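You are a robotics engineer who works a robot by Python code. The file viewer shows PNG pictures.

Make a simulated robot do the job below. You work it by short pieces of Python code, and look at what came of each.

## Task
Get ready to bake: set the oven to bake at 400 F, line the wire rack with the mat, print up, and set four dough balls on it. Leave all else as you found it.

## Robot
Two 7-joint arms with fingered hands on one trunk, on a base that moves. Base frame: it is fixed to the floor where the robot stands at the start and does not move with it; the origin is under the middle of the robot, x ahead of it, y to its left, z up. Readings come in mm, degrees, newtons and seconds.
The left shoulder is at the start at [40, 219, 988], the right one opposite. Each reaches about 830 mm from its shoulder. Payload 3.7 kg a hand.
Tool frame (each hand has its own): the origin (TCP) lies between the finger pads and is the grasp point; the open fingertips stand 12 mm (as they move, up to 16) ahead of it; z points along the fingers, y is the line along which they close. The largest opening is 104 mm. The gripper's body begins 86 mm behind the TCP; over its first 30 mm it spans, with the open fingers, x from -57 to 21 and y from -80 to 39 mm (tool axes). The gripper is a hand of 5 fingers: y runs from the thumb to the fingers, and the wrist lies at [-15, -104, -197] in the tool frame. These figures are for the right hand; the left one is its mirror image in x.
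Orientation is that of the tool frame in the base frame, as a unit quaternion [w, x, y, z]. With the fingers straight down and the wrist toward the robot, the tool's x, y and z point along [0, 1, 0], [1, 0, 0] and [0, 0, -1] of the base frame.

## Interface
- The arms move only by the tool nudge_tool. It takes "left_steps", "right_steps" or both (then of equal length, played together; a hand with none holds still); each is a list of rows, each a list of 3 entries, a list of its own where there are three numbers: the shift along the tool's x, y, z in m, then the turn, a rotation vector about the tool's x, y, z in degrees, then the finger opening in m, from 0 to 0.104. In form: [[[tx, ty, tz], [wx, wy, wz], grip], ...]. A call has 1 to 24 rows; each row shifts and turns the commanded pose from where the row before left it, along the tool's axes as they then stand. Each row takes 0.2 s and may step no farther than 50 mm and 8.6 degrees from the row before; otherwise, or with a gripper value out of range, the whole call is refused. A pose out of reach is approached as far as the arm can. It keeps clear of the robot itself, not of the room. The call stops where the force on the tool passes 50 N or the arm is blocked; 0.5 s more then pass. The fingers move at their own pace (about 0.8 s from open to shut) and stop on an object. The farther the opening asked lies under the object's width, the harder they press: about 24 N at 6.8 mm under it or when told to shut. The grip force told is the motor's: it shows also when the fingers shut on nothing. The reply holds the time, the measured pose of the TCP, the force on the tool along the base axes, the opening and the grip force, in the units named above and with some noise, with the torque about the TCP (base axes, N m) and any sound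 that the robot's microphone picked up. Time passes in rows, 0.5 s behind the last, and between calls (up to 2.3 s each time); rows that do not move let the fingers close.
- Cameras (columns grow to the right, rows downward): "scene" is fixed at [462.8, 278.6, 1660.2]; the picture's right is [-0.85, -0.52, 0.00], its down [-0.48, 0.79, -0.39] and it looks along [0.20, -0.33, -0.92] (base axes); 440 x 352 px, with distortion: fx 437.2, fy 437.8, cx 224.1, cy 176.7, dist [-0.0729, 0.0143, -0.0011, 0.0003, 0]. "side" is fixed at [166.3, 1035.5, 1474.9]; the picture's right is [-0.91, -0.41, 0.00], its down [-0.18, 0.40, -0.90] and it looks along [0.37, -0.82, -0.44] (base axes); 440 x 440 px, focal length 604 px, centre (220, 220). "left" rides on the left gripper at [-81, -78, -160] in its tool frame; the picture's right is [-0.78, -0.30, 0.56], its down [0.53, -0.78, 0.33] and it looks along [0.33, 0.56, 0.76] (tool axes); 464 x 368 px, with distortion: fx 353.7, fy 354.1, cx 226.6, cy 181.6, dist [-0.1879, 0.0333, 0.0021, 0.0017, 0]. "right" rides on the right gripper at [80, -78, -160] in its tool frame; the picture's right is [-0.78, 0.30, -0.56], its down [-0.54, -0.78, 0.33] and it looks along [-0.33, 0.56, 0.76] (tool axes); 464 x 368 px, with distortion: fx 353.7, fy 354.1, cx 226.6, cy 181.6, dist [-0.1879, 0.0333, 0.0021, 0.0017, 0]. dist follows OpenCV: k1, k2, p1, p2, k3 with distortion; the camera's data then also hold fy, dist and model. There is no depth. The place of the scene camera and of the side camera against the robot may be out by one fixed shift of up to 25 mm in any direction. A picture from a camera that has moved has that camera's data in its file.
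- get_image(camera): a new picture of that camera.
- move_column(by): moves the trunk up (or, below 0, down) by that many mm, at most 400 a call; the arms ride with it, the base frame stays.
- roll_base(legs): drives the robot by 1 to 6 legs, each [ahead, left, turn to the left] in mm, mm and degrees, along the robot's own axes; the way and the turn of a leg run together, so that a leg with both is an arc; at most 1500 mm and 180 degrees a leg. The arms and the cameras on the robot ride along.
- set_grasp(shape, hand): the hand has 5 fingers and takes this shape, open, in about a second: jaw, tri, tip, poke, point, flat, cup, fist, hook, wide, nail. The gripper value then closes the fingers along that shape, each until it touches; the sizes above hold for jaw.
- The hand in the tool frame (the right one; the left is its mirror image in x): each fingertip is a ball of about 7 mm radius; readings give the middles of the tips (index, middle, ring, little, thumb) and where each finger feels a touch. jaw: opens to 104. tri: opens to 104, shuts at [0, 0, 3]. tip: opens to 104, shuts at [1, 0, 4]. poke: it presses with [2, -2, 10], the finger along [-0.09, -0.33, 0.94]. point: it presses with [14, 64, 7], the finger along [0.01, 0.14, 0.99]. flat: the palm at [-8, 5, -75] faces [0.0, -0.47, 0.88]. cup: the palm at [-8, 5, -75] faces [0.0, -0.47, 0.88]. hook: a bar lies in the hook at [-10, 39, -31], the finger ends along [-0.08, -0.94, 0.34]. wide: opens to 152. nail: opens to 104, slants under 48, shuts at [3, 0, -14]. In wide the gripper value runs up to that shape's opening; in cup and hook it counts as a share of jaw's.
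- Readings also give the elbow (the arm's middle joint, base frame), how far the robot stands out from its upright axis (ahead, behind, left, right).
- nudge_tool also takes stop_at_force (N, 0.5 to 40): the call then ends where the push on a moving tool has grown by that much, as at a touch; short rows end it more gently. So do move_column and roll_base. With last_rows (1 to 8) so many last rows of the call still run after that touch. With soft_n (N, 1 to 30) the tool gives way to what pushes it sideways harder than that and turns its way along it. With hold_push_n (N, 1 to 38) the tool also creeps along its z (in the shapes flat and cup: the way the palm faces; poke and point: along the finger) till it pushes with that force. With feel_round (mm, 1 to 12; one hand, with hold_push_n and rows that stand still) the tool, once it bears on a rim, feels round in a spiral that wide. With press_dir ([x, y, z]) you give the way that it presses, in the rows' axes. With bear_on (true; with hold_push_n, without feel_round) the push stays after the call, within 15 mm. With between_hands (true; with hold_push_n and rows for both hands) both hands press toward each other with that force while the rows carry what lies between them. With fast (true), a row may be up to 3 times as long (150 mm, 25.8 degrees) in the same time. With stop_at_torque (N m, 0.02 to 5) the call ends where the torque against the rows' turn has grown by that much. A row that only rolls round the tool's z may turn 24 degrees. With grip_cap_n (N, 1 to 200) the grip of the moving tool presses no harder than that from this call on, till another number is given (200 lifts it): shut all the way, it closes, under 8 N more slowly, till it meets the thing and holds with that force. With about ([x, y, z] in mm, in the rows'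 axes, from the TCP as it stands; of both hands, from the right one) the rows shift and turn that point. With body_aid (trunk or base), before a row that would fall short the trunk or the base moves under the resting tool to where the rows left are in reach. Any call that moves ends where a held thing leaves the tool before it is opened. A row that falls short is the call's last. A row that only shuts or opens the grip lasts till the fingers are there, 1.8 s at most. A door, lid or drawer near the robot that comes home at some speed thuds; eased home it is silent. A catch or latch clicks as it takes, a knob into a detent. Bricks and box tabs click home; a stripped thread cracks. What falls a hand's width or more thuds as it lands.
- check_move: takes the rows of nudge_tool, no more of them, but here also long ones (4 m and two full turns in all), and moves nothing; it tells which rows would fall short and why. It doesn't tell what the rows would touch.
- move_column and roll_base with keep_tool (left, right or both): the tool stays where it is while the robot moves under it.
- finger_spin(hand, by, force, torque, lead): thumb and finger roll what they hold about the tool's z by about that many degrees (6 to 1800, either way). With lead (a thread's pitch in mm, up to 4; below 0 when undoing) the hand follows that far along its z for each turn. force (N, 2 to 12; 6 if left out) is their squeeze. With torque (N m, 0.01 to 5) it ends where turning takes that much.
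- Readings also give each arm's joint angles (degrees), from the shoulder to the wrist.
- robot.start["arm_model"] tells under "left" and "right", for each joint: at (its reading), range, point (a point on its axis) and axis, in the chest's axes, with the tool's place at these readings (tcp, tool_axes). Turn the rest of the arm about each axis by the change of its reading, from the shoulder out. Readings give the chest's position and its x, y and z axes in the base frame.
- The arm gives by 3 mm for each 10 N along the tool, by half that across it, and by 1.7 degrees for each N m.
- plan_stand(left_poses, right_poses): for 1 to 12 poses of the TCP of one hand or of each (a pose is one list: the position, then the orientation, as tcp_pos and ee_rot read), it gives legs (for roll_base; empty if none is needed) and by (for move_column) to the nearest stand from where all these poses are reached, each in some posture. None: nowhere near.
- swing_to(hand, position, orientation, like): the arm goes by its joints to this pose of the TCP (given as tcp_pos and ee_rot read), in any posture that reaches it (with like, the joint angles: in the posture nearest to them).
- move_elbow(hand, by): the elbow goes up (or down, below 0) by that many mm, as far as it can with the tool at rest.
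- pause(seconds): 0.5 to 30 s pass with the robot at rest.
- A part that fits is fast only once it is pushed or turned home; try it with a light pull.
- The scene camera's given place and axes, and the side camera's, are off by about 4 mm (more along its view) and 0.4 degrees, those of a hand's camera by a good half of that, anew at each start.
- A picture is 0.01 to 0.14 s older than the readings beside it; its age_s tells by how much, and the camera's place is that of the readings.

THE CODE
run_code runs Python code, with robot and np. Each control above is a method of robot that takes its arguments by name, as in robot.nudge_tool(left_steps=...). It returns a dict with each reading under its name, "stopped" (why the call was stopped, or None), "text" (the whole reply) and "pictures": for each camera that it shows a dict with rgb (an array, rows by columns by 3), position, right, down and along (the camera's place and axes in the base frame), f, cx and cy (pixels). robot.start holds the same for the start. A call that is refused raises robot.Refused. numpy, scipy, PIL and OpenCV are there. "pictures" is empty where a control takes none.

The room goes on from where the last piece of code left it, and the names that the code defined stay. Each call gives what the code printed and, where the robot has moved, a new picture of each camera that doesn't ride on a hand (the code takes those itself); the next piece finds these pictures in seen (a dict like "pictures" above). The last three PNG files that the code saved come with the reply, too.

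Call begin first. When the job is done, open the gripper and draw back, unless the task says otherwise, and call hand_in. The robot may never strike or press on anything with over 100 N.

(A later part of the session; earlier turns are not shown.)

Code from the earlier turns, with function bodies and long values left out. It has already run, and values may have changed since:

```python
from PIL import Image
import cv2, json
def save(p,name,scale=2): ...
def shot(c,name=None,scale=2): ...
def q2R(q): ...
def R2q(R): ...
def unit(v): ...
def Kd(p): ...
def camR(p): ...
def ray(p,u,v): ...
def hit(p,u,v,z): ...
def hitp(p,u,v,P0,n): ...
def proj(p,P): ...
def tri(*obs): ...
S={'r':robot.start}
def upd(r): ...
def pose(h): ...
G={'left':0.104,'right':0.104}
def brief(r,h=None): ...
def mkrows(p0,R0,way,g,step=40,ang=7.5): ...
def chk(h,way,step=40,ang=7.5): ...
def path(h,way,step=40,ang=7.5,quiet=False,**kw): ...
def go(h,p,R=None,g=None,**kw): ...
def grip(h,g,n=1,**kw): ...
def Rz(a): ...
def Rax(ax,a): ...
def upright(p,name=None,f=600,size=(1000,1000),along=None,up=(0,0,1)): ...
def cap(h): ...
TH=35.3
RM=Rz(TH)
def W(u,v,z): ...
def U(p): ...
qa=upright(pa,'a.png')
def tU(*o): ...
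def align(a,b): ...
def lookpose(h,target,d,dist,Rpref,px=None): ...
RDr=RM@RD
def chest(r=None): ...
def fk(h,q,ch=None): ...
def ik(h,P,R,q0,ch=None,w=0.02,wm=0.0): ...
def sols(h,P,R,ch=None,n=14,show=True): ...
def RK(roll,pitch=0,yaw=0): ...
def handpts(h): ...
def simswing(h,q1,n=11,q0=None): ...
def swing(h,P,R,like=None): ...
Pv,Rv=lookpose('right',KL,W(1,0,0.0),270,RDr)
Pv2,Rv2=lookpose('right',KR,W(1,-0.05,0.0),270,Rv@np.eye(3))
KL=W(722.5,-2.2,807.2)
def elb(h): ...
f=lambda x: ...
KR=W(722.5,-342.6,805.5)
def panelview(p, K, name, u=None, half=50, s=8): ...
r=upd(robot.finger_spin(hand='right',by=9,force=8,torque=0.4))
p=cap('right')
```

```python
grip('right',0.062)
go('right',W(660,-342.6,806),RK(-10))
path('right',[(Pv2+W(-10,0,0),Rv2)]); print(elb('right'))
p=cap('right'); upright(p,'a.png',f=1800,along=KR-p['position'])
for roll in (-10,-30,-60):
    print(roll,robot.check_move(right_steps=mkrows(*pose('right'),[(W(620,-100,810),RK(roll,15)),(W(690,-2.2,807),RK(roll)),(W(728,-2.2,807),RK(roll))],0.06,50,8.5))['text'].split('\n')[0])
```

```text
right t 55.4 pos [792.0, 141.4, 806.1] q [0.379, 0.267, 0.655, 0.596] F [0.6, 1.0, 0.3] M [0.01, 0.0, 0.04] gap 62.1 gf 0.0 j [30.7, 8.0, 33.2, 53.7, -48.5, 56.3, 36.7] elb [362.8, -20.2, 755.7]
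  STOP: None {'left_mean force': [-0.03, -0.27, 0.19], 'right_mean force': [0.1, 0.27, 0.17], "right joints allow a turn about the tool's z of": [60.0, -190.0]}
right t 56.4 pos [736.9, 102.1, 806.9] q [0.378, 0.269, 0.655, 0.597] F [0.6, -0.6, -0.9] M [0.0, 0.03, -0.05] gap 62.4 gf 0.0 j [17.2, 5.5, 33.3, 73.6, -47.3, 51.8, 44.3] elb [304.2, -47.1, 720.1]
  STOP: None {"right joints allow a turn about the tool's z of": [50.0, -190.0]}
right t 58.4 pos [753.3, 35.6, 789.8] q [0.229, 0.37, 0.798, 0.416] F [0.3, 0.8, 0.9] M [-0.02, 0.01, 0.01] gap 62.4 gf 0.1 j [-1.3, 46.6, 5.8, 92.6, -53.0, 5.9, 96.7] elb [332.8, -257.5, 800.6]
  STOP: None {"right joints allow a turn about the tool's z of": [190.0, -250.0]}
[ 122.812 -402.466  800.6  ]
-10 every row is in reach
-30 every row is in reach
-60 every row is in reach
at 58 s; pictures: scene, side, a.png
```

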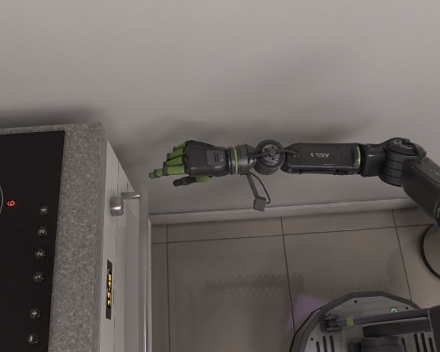

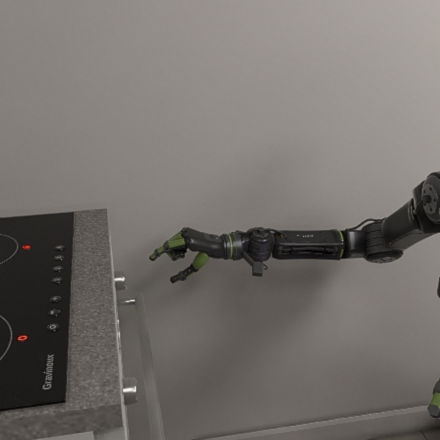

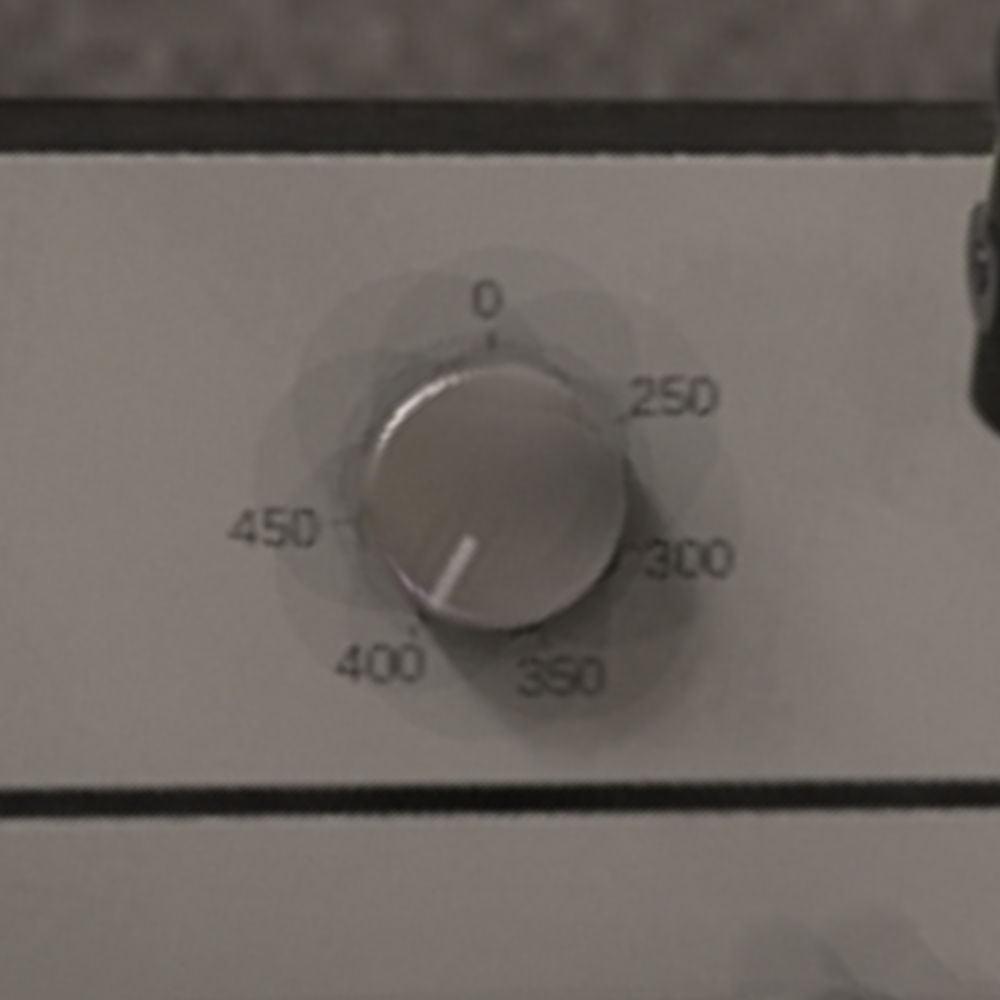

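```python
path('right',[(W(620,-330,810),Rv2),(W(620,-100,810),RK(-30,15)),(W(690,-2.2,807),RK(-30))])
print(elb('right'))
go('right',W(728,-2.2,807),RK(-30),stop_at_force=4)
print(U(pose('right')[0]),elb('right'))
p=cap('right'); save(p,'b.png'); panelview(p,KL,'a.png')
```

```text
right t 62.1 pos [564.2, 398.6, 806.6] q [0.478, 0.15, 0.691, 0.521] F [0.2, -0.3, 0.3] M [0.02, 0.01, -0.04] gap 62.4 gf 0.0 j [29.2, 17.4, -50.7, 79.4, -118.0, -39.7, 109.3] elb [366.0, -50.7, 755.1]
  STOP: None {"right joints allow a turn about the tool's z of": [80.0, -270.0]}
[ 269.409 -252.874  755.1  ]
right t 64.1 pos [594.2, 417.0, 807.0] q [0.477, 0.154, 0.69, 0.523] F [-0.2, -0.1, 0.2] M [0.0, -0.04, 0.01] gap 62.4 gf 0.0 j [35.3, 15.3, -52.9, 69.9, -119.2, -41.7, 115.6] elb [381.2, -26.9, 770.3]
  STOP: None {"right joints allow a turn about the tool's z of": [90.0, -270.0]}
[725.916  -3.034 807.   ] [ 295.567 -242.233  770.3  ]
at 64 s; pictures: scene, side, b.png, a.png
```

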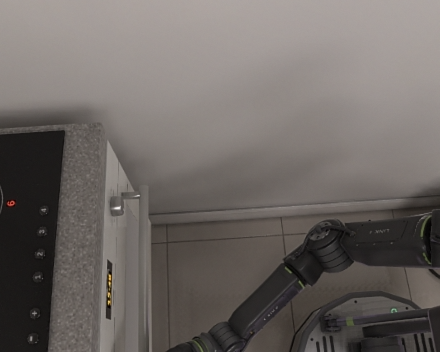

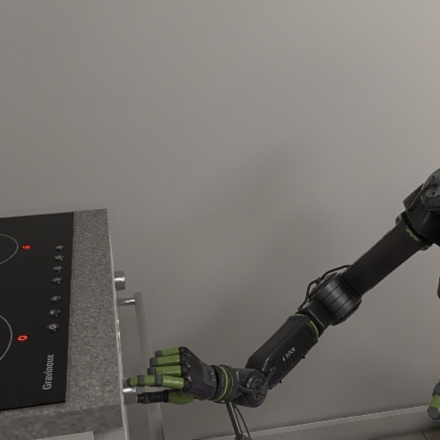

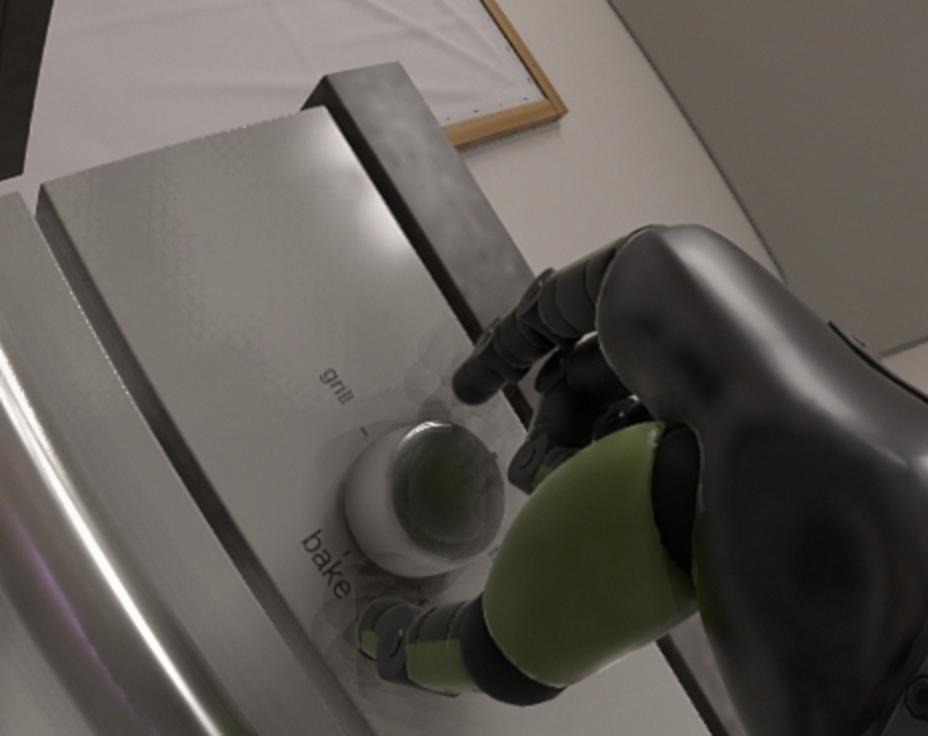

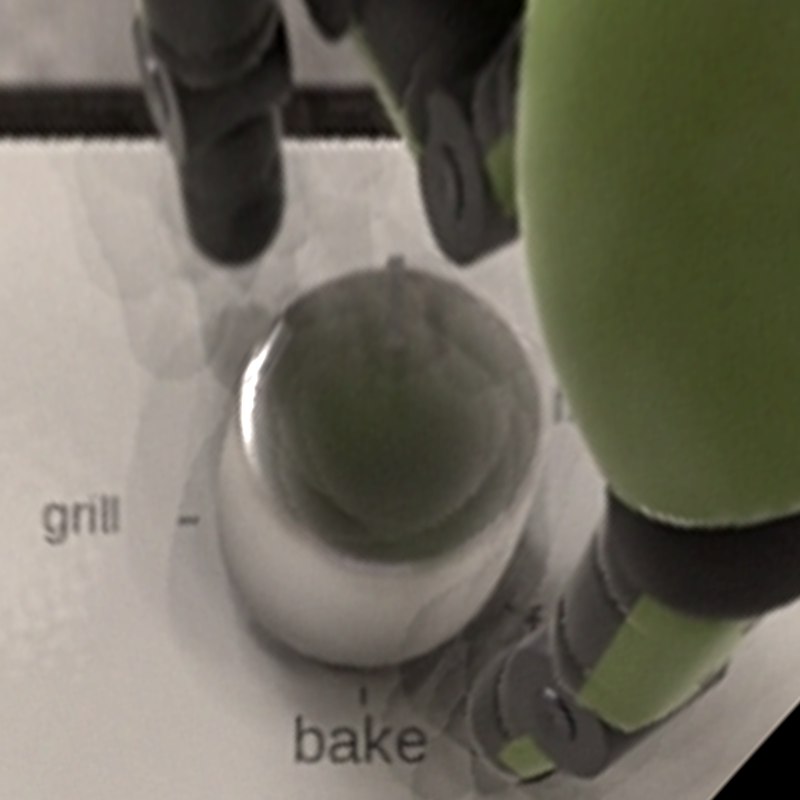

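```python
go('right',W(728.5,-2.4,806),RK(-30),stop_at_force=4)
r=upd(robot.finger_spin(hand='right',by=120,force=8,torque=0.4)); brief(r,'right')
G['right']=r['right_finger_gap']/1000
p=cap('right'); panelview(p,KL,'a.png');
```

```text
right t 64.7 pos [598.2, 420.9, 806.1] q [0.475, 0.15, 0.691, 0.524] F [0.7, -0.7, 0.1] M [0.0, -0.01, 0.01] gap 62.4 gf 0.1 j [36.1, 15.2, -53.6, 68.7, -119.6, -42.0, 116.9] elb [383.8, -20.1, 773.8]
  STOP: None {"right joints allow a turn about the tool's z of": [90.0, -270.0]}
right t 76.6 pos [598.0, 420.9, 805.9] q [0.473, 0.151, 0.691, 0.525] F [0.7, -0.7, 0.1] M [0.01, -0.05, -0.04] gap 38.0 gf 0.1 j [36.1, 15.2, -53.6, 68.7, -119.6, -41.9, 116.9] elb [383.8, -20.1, 773.8]
  STOP: None {'left_mean force': [0.02, 0.05, 0.02], 'right_mean force': [-0.37, 0.13, 0.34], 'fingers rolled': 122.0, 'strokes': 4}
at 77 s; pictures: scene, side, a.png
```

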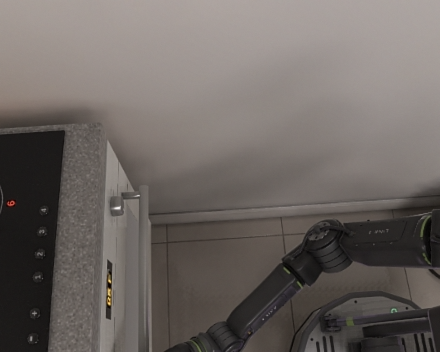

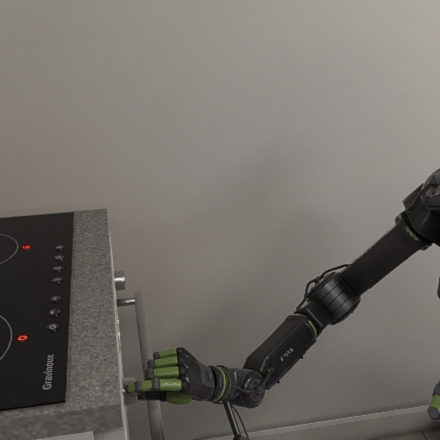

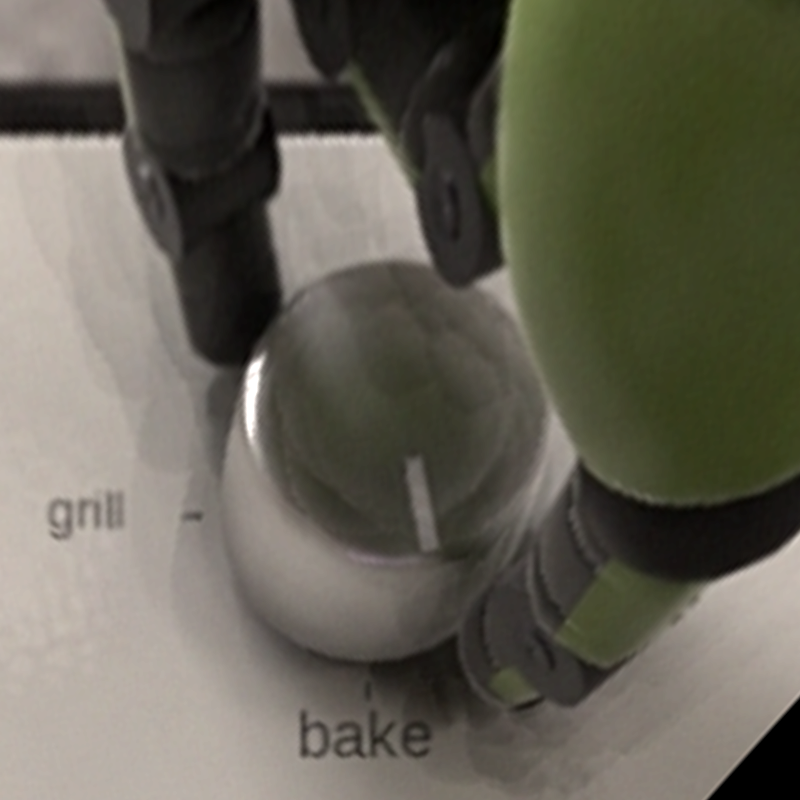

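```python
r=upd(robot.finger_spin(hand='right',by=7,force=8,torque=0.4)); brief(r,'right')
G['right']=r['right_finger_gap']/1000
p=cap('right'); panelview(p,KL,'a.png');
```

```text
right t 82.0 pos [598.0, 421.0, 806.1] q [0.473, 0.151, 0.691, 0.525] F [0.3, -0.1, -0.7] M [-0.01, 0.01, -0.01] gap 41.5 gf 0.1 j [36.1, 15.2, -53.6, 68.7, -119.6, -41.9, 116.9] elb [383.8, -20.1, 773.8]
  STOP: None {'left_mean force': [0.21, 0.2, 0.0], 'right_mean force': [1.03, -0.32, 0.01], 'fingers rolled': 10.0, 'strokes': 1}
at 82 s; pictures: scene, side, a.png
```

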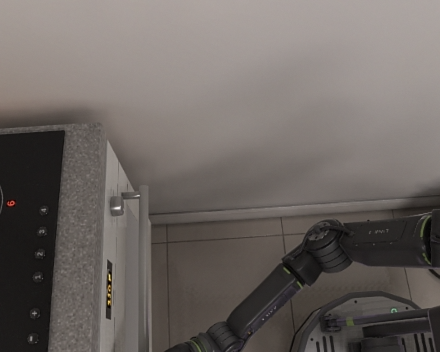

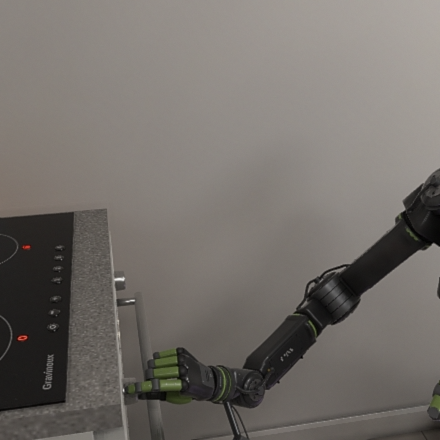

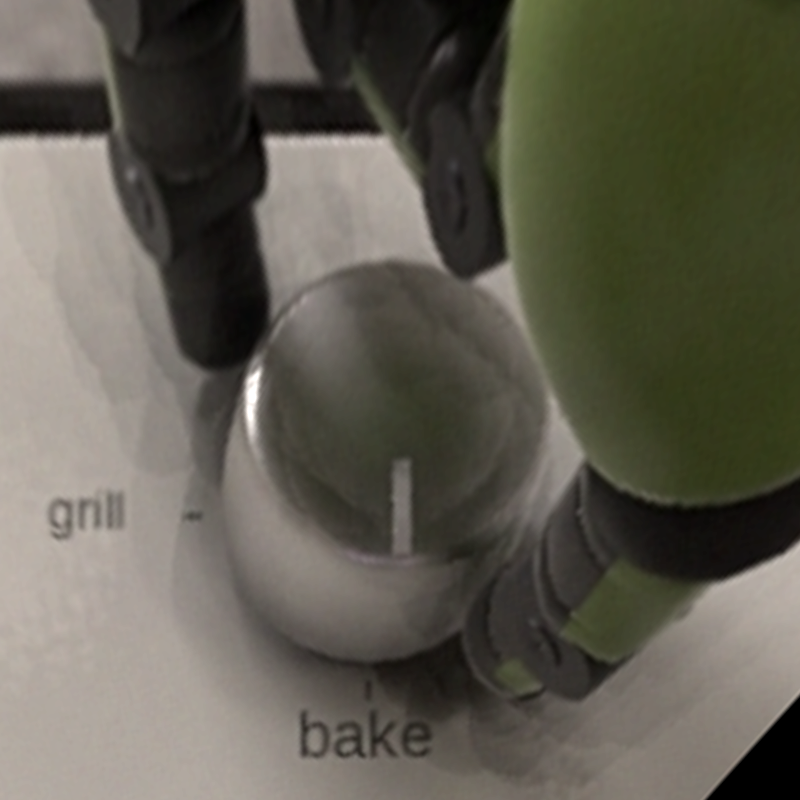

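```python
grip('right',0.062)
go('right',W(660,-2.4,806),RK(-30))
path('right',[(Pv+W(-40,-60,10),Rv)]); print(elb('right'))
p=cap('right'); upright(p,'a.png',f=1800,along=KL-p['position'])
path('right',[(Pv+W(-40,-170,10),Rv)]); print(elb('right'))
p=cap('right'); upright(p,'b.png',f=700,along=W(745,-175,780)-p['position'])
```

```text
right t 82.7 pos [598.2, 420.8, 806.0] q [0.473, 0.149, 0.691, 0.525] F [0.3, -0.5, 1.0] M [0.03, 0.02, -0.01] gap 60.1 gf 0.0 j [36.1, 15.2, -53.6, 68.7, -119.6, -41.9, 116.9] elb [380.3, -22.8, 771.7]
  STOP: None {'left_mean force': [0.01, 0.08, -0.05], 'right_mean force': [-0.04, -0.1, 0.0], "right joints allow a turn about the tool's z of": [90.0, -270.0]}
right t 83.7 pos [539.2, 380.6, 805.9] q [0.477, 0.152, 0.691, 0.521] F [-0.1, 0.3, -0.2] M [-0.01, 0.01, -0.01] gap 60.6 gf 0.0 j [23.8, 19.0, -49.1, 86.9, -117.2, -38.8, 104.9] elb [350.3, -72.9, 744.8]
  STOP: None {"right joints allow a turn about the tool's z of": [80.0, -100.0]}
right t 85.5 pos [566.8, 247.2, 801.8] q [0.22, 0.349, 0.807, 0.423] F [-0.1, 0.3, -0.3] M [-0.05, -0.01, 0.0] gap 60.4 gf 0.1 j [7.8, 33.3, -28.3, 120.6, -36.7, -36.1, 61.5] elb [327.4, -181.3, 754.3]
  STOP: None {"right joints allow a turn about the tool's z of": [60.0, -100.0]}
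[ 162.438 -337.156  754.3  ]
right t 87.2 pos [632.3, 161.6, 804.4] q [0.217, 0.348, 0.81, 0.419] F [0.4, 0.6, 0.2] M [0.01, -0.02, 0.01] gap 60.4 gf 0.0 j [0.2, 47.0, -14.5, 116.8, -32.5, -23.1, 72.4] elb [336.4, -252.7, 799.2]
  STOP: None {"right joints allow a turn about the tool's z of": [100.0, -280.0]}
[ 128.524 -400.629  799.2  ]
at 87 s; pictures: scene, side, a.png, b.png
```

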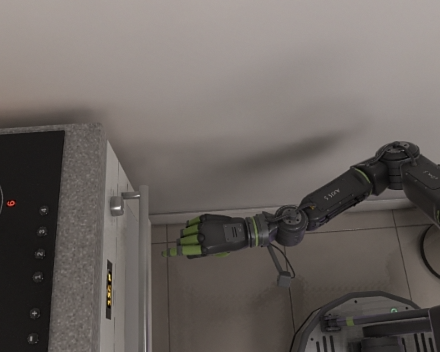

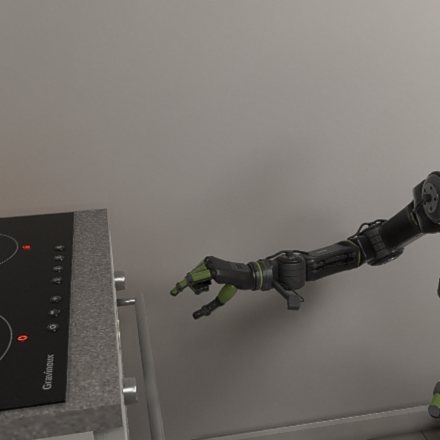

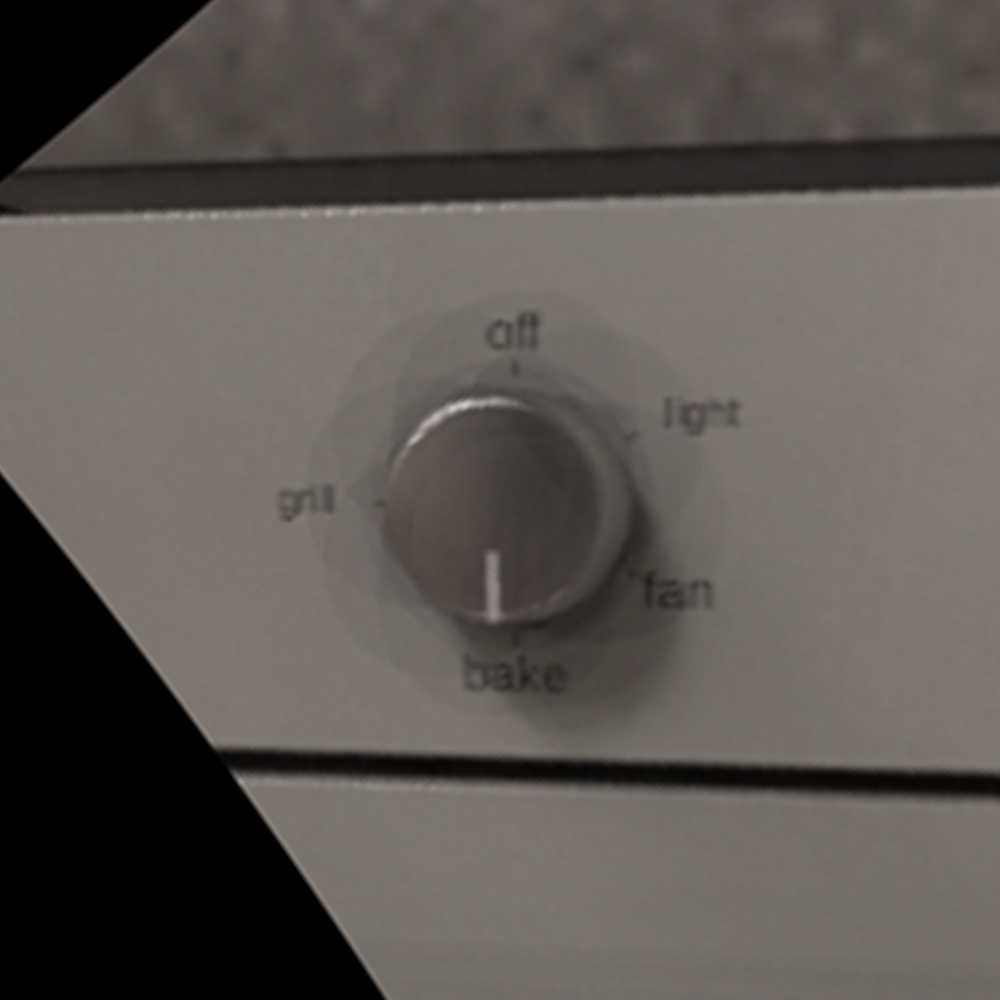

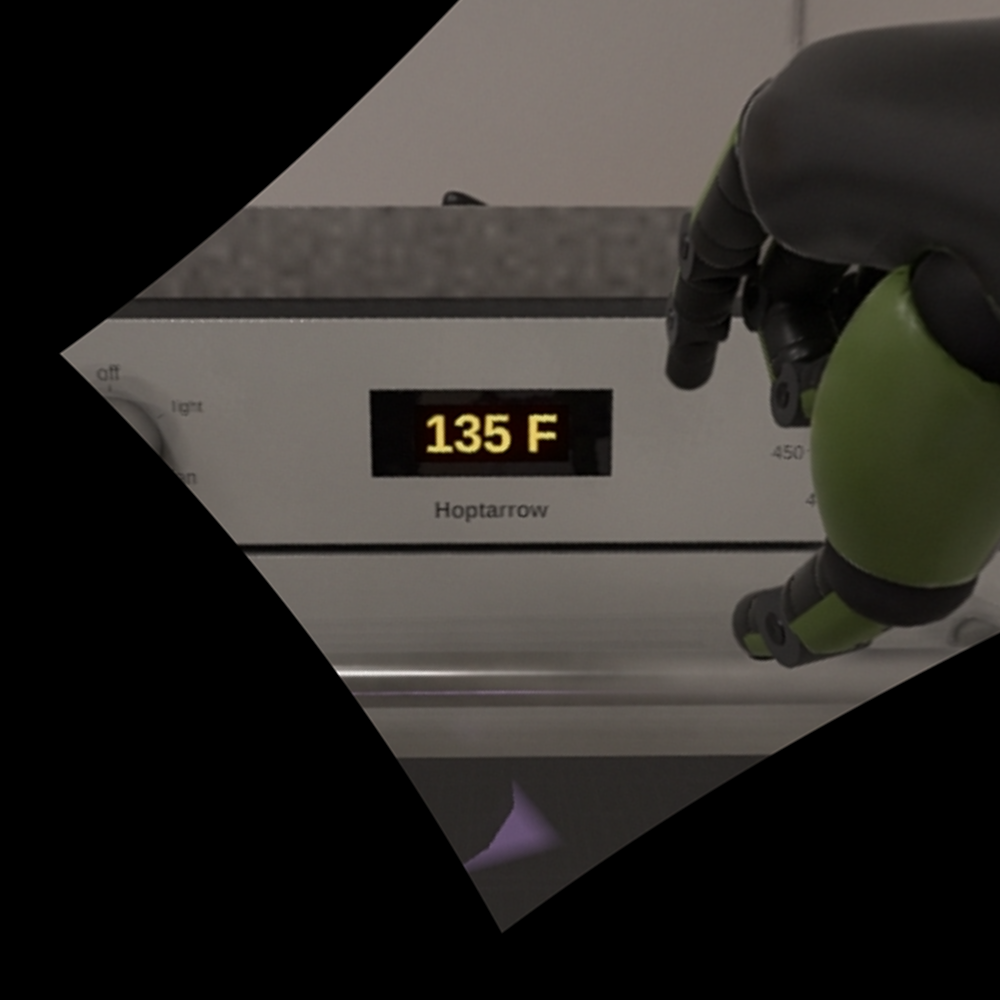

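```python
go('right',pose('right')[0]+W(-30,100,30))
r=upd(robot.move_column(by=170)); brief(r)
Pr=W(480,-100,1200)
sv=sols('right',Pr,RDr)
simswing('right',sv[0],6)
Pl=W(480,330,1200)
sl=sols('left',Pl,RDr)
print(chk('left',[(Pl,RDr)]))
```

```text
right t 88.4 pos [549.5, 225.3, 834.1] q [0.217, 0.348, 0.81, 0.419] F [0.0, -0.5, -0.1] M [-0.01, -0.01, -0.01] gap 60.4 gf 0.1 j [7.2, 38.8, -27.7, 129.4, -30.7, -42.5, 59.1] elb [339.5, -208.5, 769.4]
  STOP: None {"right joints allow a turn about the tool's z of": [70.0, -100.0]}
left t 91.0 pos [134.0, 579.2, 1256.3] q [0.045, 0.168, 0.951, 0.255] F [-0.4, 0.0, 0.4] M [0.02, -0.03, 0.0] gap 103.9 gf 0.1 j [133.1, 72.0, -83.9, 138.6, 63.1, -115.4, 79.3] elb [-165.1, 572.1, 1265.9]
right t 91.0 pos [551.0, 225.2, 1003.7] q [0.217, 0.348, 0.81, 0.419] F [0.1, -0.8, -0.8] M [-0.01, -0.03, 0.01] gap 60.4 gf 0.1 j [7.8, 39.6, -28.3, 129.5, -30.7, -43.0, 60.0] elb [339.7, -207.2, 941.0]
[132.  46. -94. 119.  93. -88.  72.] marg 25 elb [ 283. -388. 1342.] wr [ 376. -115. 1397.]
[ 132.   46.  -95.  119.  -87.   87. -108.] marg 25 elb [ 282. -388. 1343.] wr [ 376. -115. 1397.]
[-34. 136.  69. 119.  99. -76.  71.] marg 11 elb [ 248. -379. 1383.] wr [ 376. -115. 1397.]
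[ -34.  136.   68.  119.  -81.   76. -109.] marg 11 elb [ 248. -379. 1384.] wr [ 376. -115. 1397.]
0.0 tcp [ 580. -135. 1005.] hand [ 396. -207.  941.] [ 635.  -73. 1141.] elb [ 159. -367.  941.] wr [ 360. -172. 1028.]
0.2 tcp [ 606.  -65. 1053.] hand [ 420. -162.  986.] [ 677.  -33. 1194.] elb [ 254. -371.  985.] wr [ 401. -143. 1098.]
0.4 tcp [ 602.  -20. 1090.] hand [ 429. -130. 1028.] [ 685.   18. 1239.] elb [ 321. -374. 1064.] wr [ 421. -121. 1173.]
0.6 tcp [ 580.  -16. 1119.] hand [ 429. -121. 1071.] [ 667.   26. 1269.] elb [ 349. -378. 1161.] wr [ 422. -108. 1249.]
0.8 tcp [ 541.  -50. 1154.] hand [ 421. -134. 1125.] [ 626.   -4. 1300.] elb [ 335. -383. 1260.] wr [ 408. -106. 1324.]
1.0 tcp [ 480. -100. 1200.] hand [ 402. -158. 1189.] [ 554.  -20. 1360.] elb [ 283. -388. 1342.] wr [ 376. -115. 1397.]
[128.  69. -89. 118.  91. -91.  50.] marg 24 elb [ 216.  555. 1268.] wr [ 376.  345. 1397.]
[ 128.   69.  -90.  118.  -89.   91. -130.] marg 24 elb [ 215.  555. 1269.] wr [ 376.  345. 1397.]
[-13. 118.  43. 118. 101. -73.  48.] marg 26 elb [ 163.  539. 1340.] wr [ 376.  345. 1397.]
every row is in reach
left fingertips at the last pose, as now bent (base frame): [[250.0, 577.0, 1198.0], [241.0, 591.0, 1197.0], [232.0, 606.0, 1201.0], [221.0, 616.0, 1220.0], [151.0, 514.0, 1199.0]]
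at 91 s; pictures: scene, side
```

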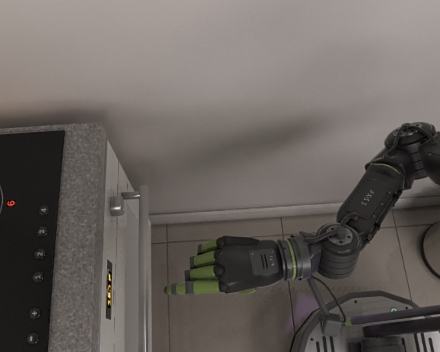

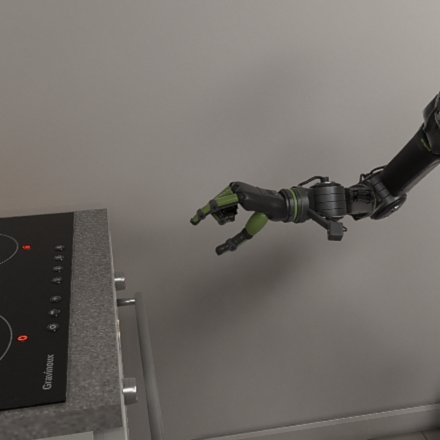

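```python
swing('right',Pr,RDr,sv[0])
go('left',W(480,330,1200),Rz(20)@RDr)
pt1=cap('left'); qt1=upright(pt1,'a.png')
for yaw,P_ in((40,W(420,420,1150)),(60,W(380,480,1100)),(60,W(420,420,1100))):
    print(chk('left',[(P_,Rz(yaw)@Rax(W(0,1,0),15)@RDr)]).split('\n')[0])
```

```text
right t 96.2 pos [449.5, 196.3, 1199.6] q [0.0, 0.459, 0.889, -0.002] F [0.2, -0.2, -1.1] M [-0.02, 0.0, -0.02] gap 60.4 gf 0.1 j [129.0, 46.5, -91.0, 119.2, 91.7, -89.5, 72.4] elb [460.2, -153.4, 1334.9]
left t 98.2 pos [201.5, 547.6, 1199.9] q [-0.003, 0.298, 0.955, 0.001] F [0.1, 0.0, -0.3] M [0.02, -0.01, 0.03] gap 103.9 gf 0.1 j [123.1, 63.5, -83.5, 120.0, 84.4, -104.5, 71.7] elb [-112.5, 584.2, 1278.6]
  STOP: None {"left joints allow a turn about the tool's z of": [170.0, -110.0]}
every row is in reach
every row is in reach
every row is in reach
at 98 s; pictures: scene, side, a.png
```

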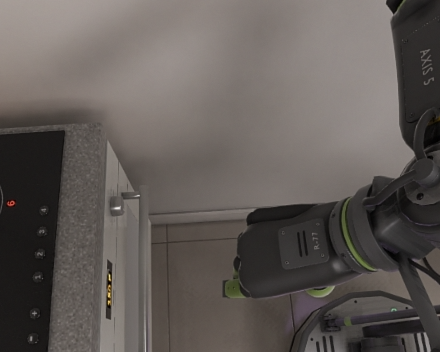

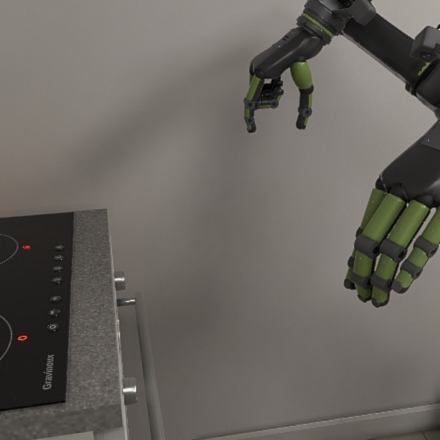

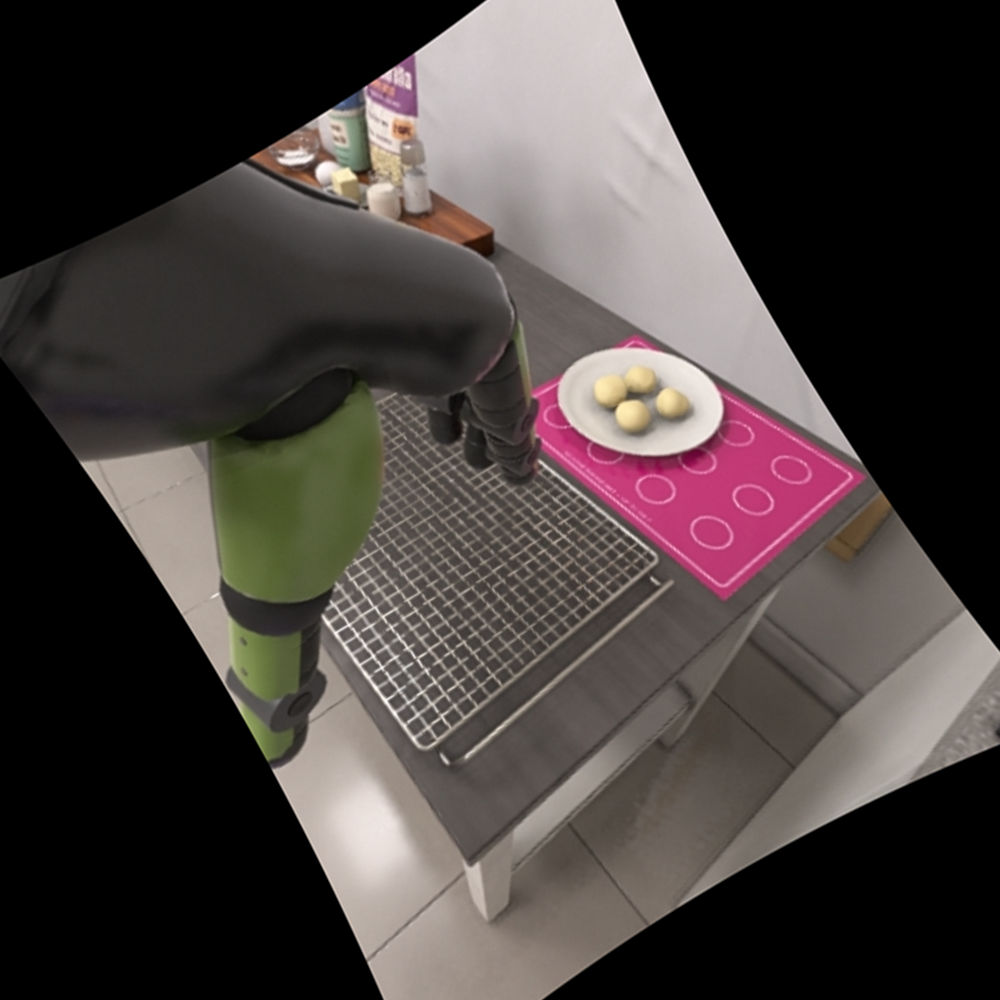

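```python
go('left',W(420,420,1150),Rz(50)@Rax(W(0,1,0),10)@RDr)
pt2=cap('left'); qt2=upright(pt2,'a.png')
go('left',W(400,450,1120),Rz(75)@Rax(W(0,1,0),10)@RDr)
pt3=cap('left'); qt3=upright(pt3,'b.png')
```

```text
left t 100.2 pos [98.4, 585.6, 1150.7] q [0.001, 0.04, 0.995, -0.088] F [0.9, 0.2, -0.4] M [0.01, 0.02, 0.02] gap 103.9 gf 0.0 j [128.6, 78.0, -93.7, 123.2, 87.2, -115.2, 88.6] elb [-184.3, 571.2, 1237.3]
  STOP: None {"left joints allow a turn about the tool's z of": [170.0, 0.0]}
left t 101.5 pos [67.2, 597.7, 1119.6] q [0.015, -0.174, 0.981, -0.084] F [0.2, -0.7, -0.4] M [0.01, -0.02, 0.01] gap 103.9 gf 0.1 j [158.8, 77.9, -133.1, 125.2, 88.3, -115.4, 111.4] elb [-203.3, 555.7, 1258.3]
  STOP: None {"left joints allow a turn about the tool's z of": [210.0, -40.0]}
at 101 s; pictures: scene, side, a.png, b.png
```

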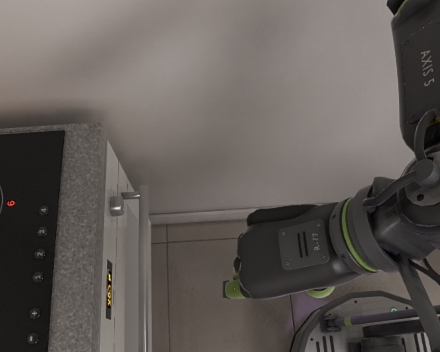

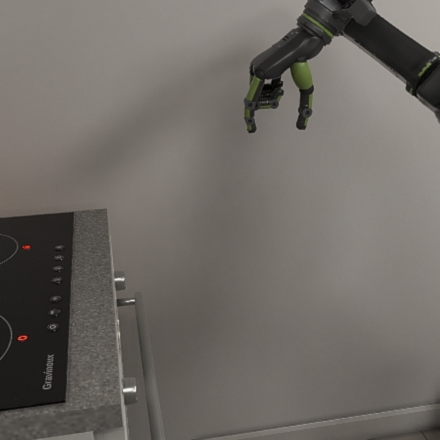

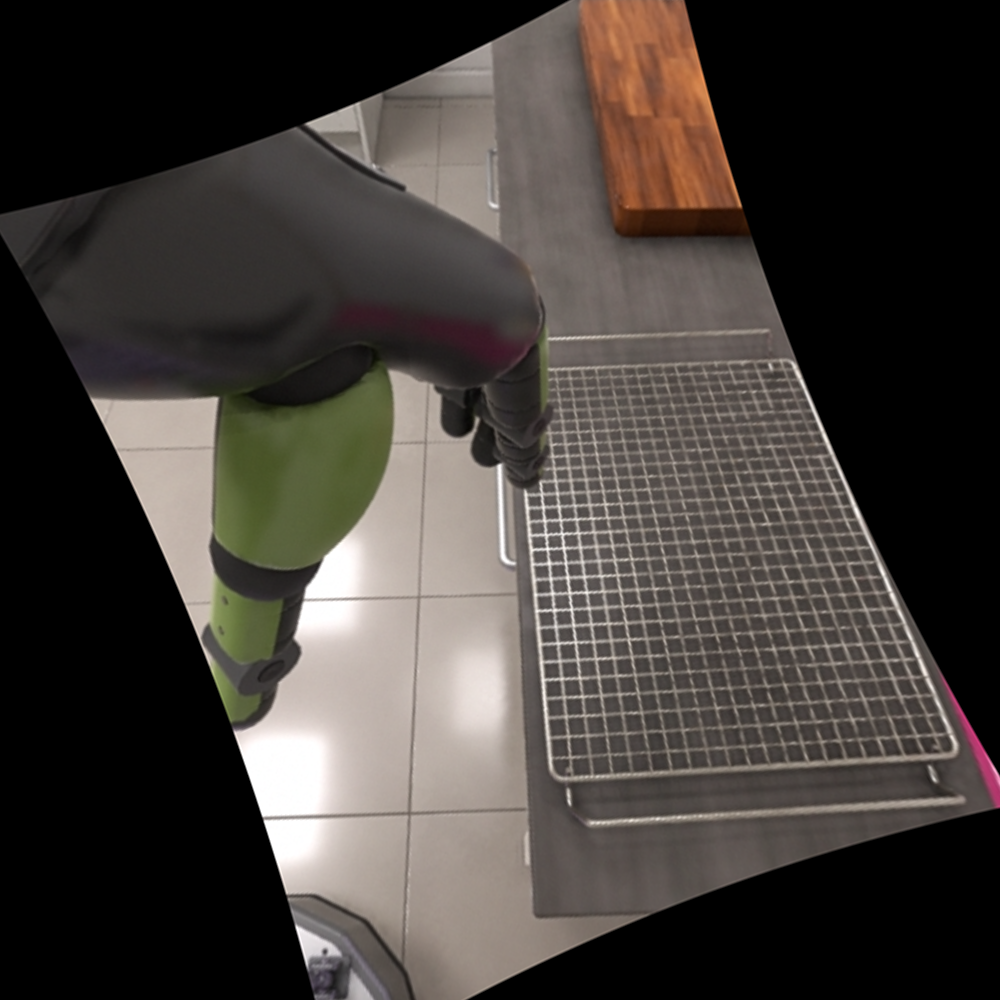

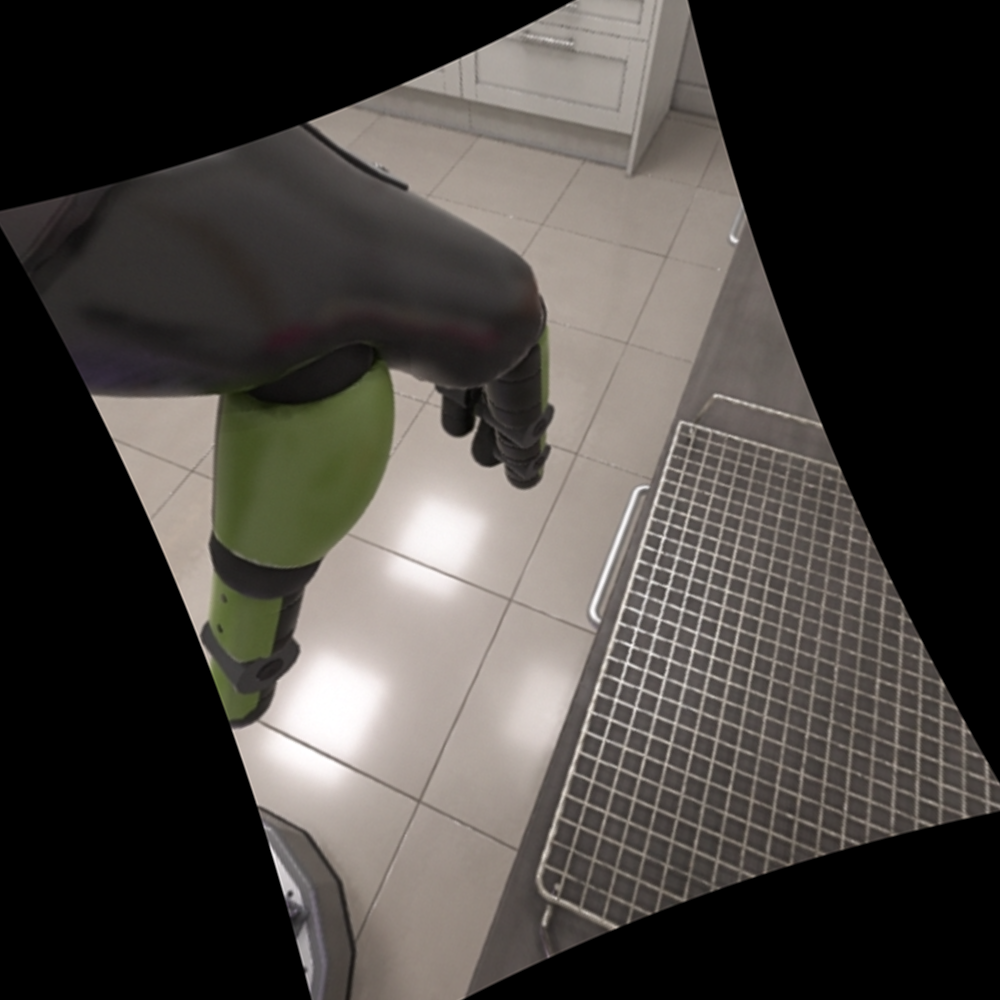

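```python
print('table corner');tU((qt1,470,861),(qt2,535,915))
print('rack near right');tU((qt1,424,748),(qt2,553,777),(qt3,540,890))
print('rack far right');tU((qt1,658,555),(qt2,956,753))
print('rack far left');tU((qa,525,650),(qt2,792,361))
print('foot');tU((qt1,452,765),(qt2,589,825));tU((qt1,671,582),(qt2,964,799)); tU((qa,498,636),(qt2,768,331))
print('mat far left');tU((qa,718,622),(qt1,637,335))
print('handle');tU((qt2,503,560),(qt3,592,615))
for a_,b_ in zip([(706,674),(735,663),(773,689),(733,702)],[(610,390),(640,380),(673,403),(632,416)]): tU((qa,*a_),(qt1,*b_))
print('leg',U(hit(qt1,490,921,0)),U(hit(qt1,672,748,0)))
```

```text
table corner
[470.719 308.013 856.559] [0.1, 0.1]
rack near right
[486.655 384.802 888.35 ] [0.7, 1.1, 1.6]
rack far right
[753.976 390.345 897.636] [2.0, 2.0]
rack far left
[742.381 742.2   900.995] [0.1, 0.1]
foot
[497.347 354.063 916.181] [5.4, 5.4]
[741.598 362.59  900.952] [0.8, 0.8]
[723.46  773.659 910.781] [0.2, 0.2]
mat far left
[1079.057  701.88   838.411] [0.2, 0.2]
handle
[460.549 604.585 764.034] [0.7, 0.7]
[892.915 587.493 899.94 ] [0.9, 0.9]
[928.745 574.356 906.95 ] [0.5, 0.5]
[945.278 532.305 889.986] [0.3, 0.3]
[888.273 545.406 890.645] [0.7, 0.7]
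leg [502.579 342.556   0.   ] [1009.385  337.737    0.   ]
at 101 s; pictures: none, as the robot has not moved
```

```python
go('left',W(480,300,1200),RDr)
def base():
    x,y,h=S['r']['robot x, y, heading']; return np.r_[U([x,y,0])[:2],h-TH]
def drive(u,v,dh=0,**kw):
    b=base(); d=Rz(-b[2])@np.array([u-b[0],v-b[1],0])
    legs=[[float(d[0]),float(d[1]),0]]
    if abs(dh-b[2])>1: legs.append([0,0,float(dh-b[2])])
    r=upd(robot.roll_base(legs=legs,**kw)); print('base',base(),r['stands out'],r['stopped']); return r
drive(100,560)
brief(S['r'])
pt4=cap('left'); qt4=upright(pt4,'a.png')
pt5=cap('right'); qt5=upright(pt5,'b.png')
```

```text
left t 104.6 pos [219.5, 520.6, 1199.4] q [-0.001, 0.458, 0.889, -0.002] F [-0.1, -0.6, 0.1] M [-0.05, -0.04, 0.03] gap 103.9 gf 0.0 j [147.1, 62.9, -112.3, 119.9, 95.7, -82.2, 55.3] elb [-145.4, 561.0, 1321.1]
  STOP: None {"left joints allow a turn about the tool's z of": [160.0, -140.0]}
base [ 99.911 561.628  -0.4  ] [486.0, 326.0, 567.0, 497.0] None
left t 108.4 pos [-54.1, 960.0, 1199.3] q [0.0, 0.458, 0.889, -0.002] F [0.1, -0.1, -0.3] M [0.02, 0.02, -0.02] gap 103.9 gf 0.1 j [147.1, 63.0, -112.3, 120.0, 95.6, -82.2, 55.2] elb [-415.2, 997.6, 1320.1]
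right t 108.4 pos [176.1, 632.9, 1201.0] q [0.0, 0.459, 0.889, -0.002] F [0.8, -0.1, -0.8] M [0.0, -0.04, 0.01] gap 60.4 gf 0.1 j [129.1, 46.5, -90.9, 119.3, 91.8, -89.6, 72.5] elb [186.1, 283.0, 1336.6]
at 108 s; pictures: scene, side, a.png, b.png
```

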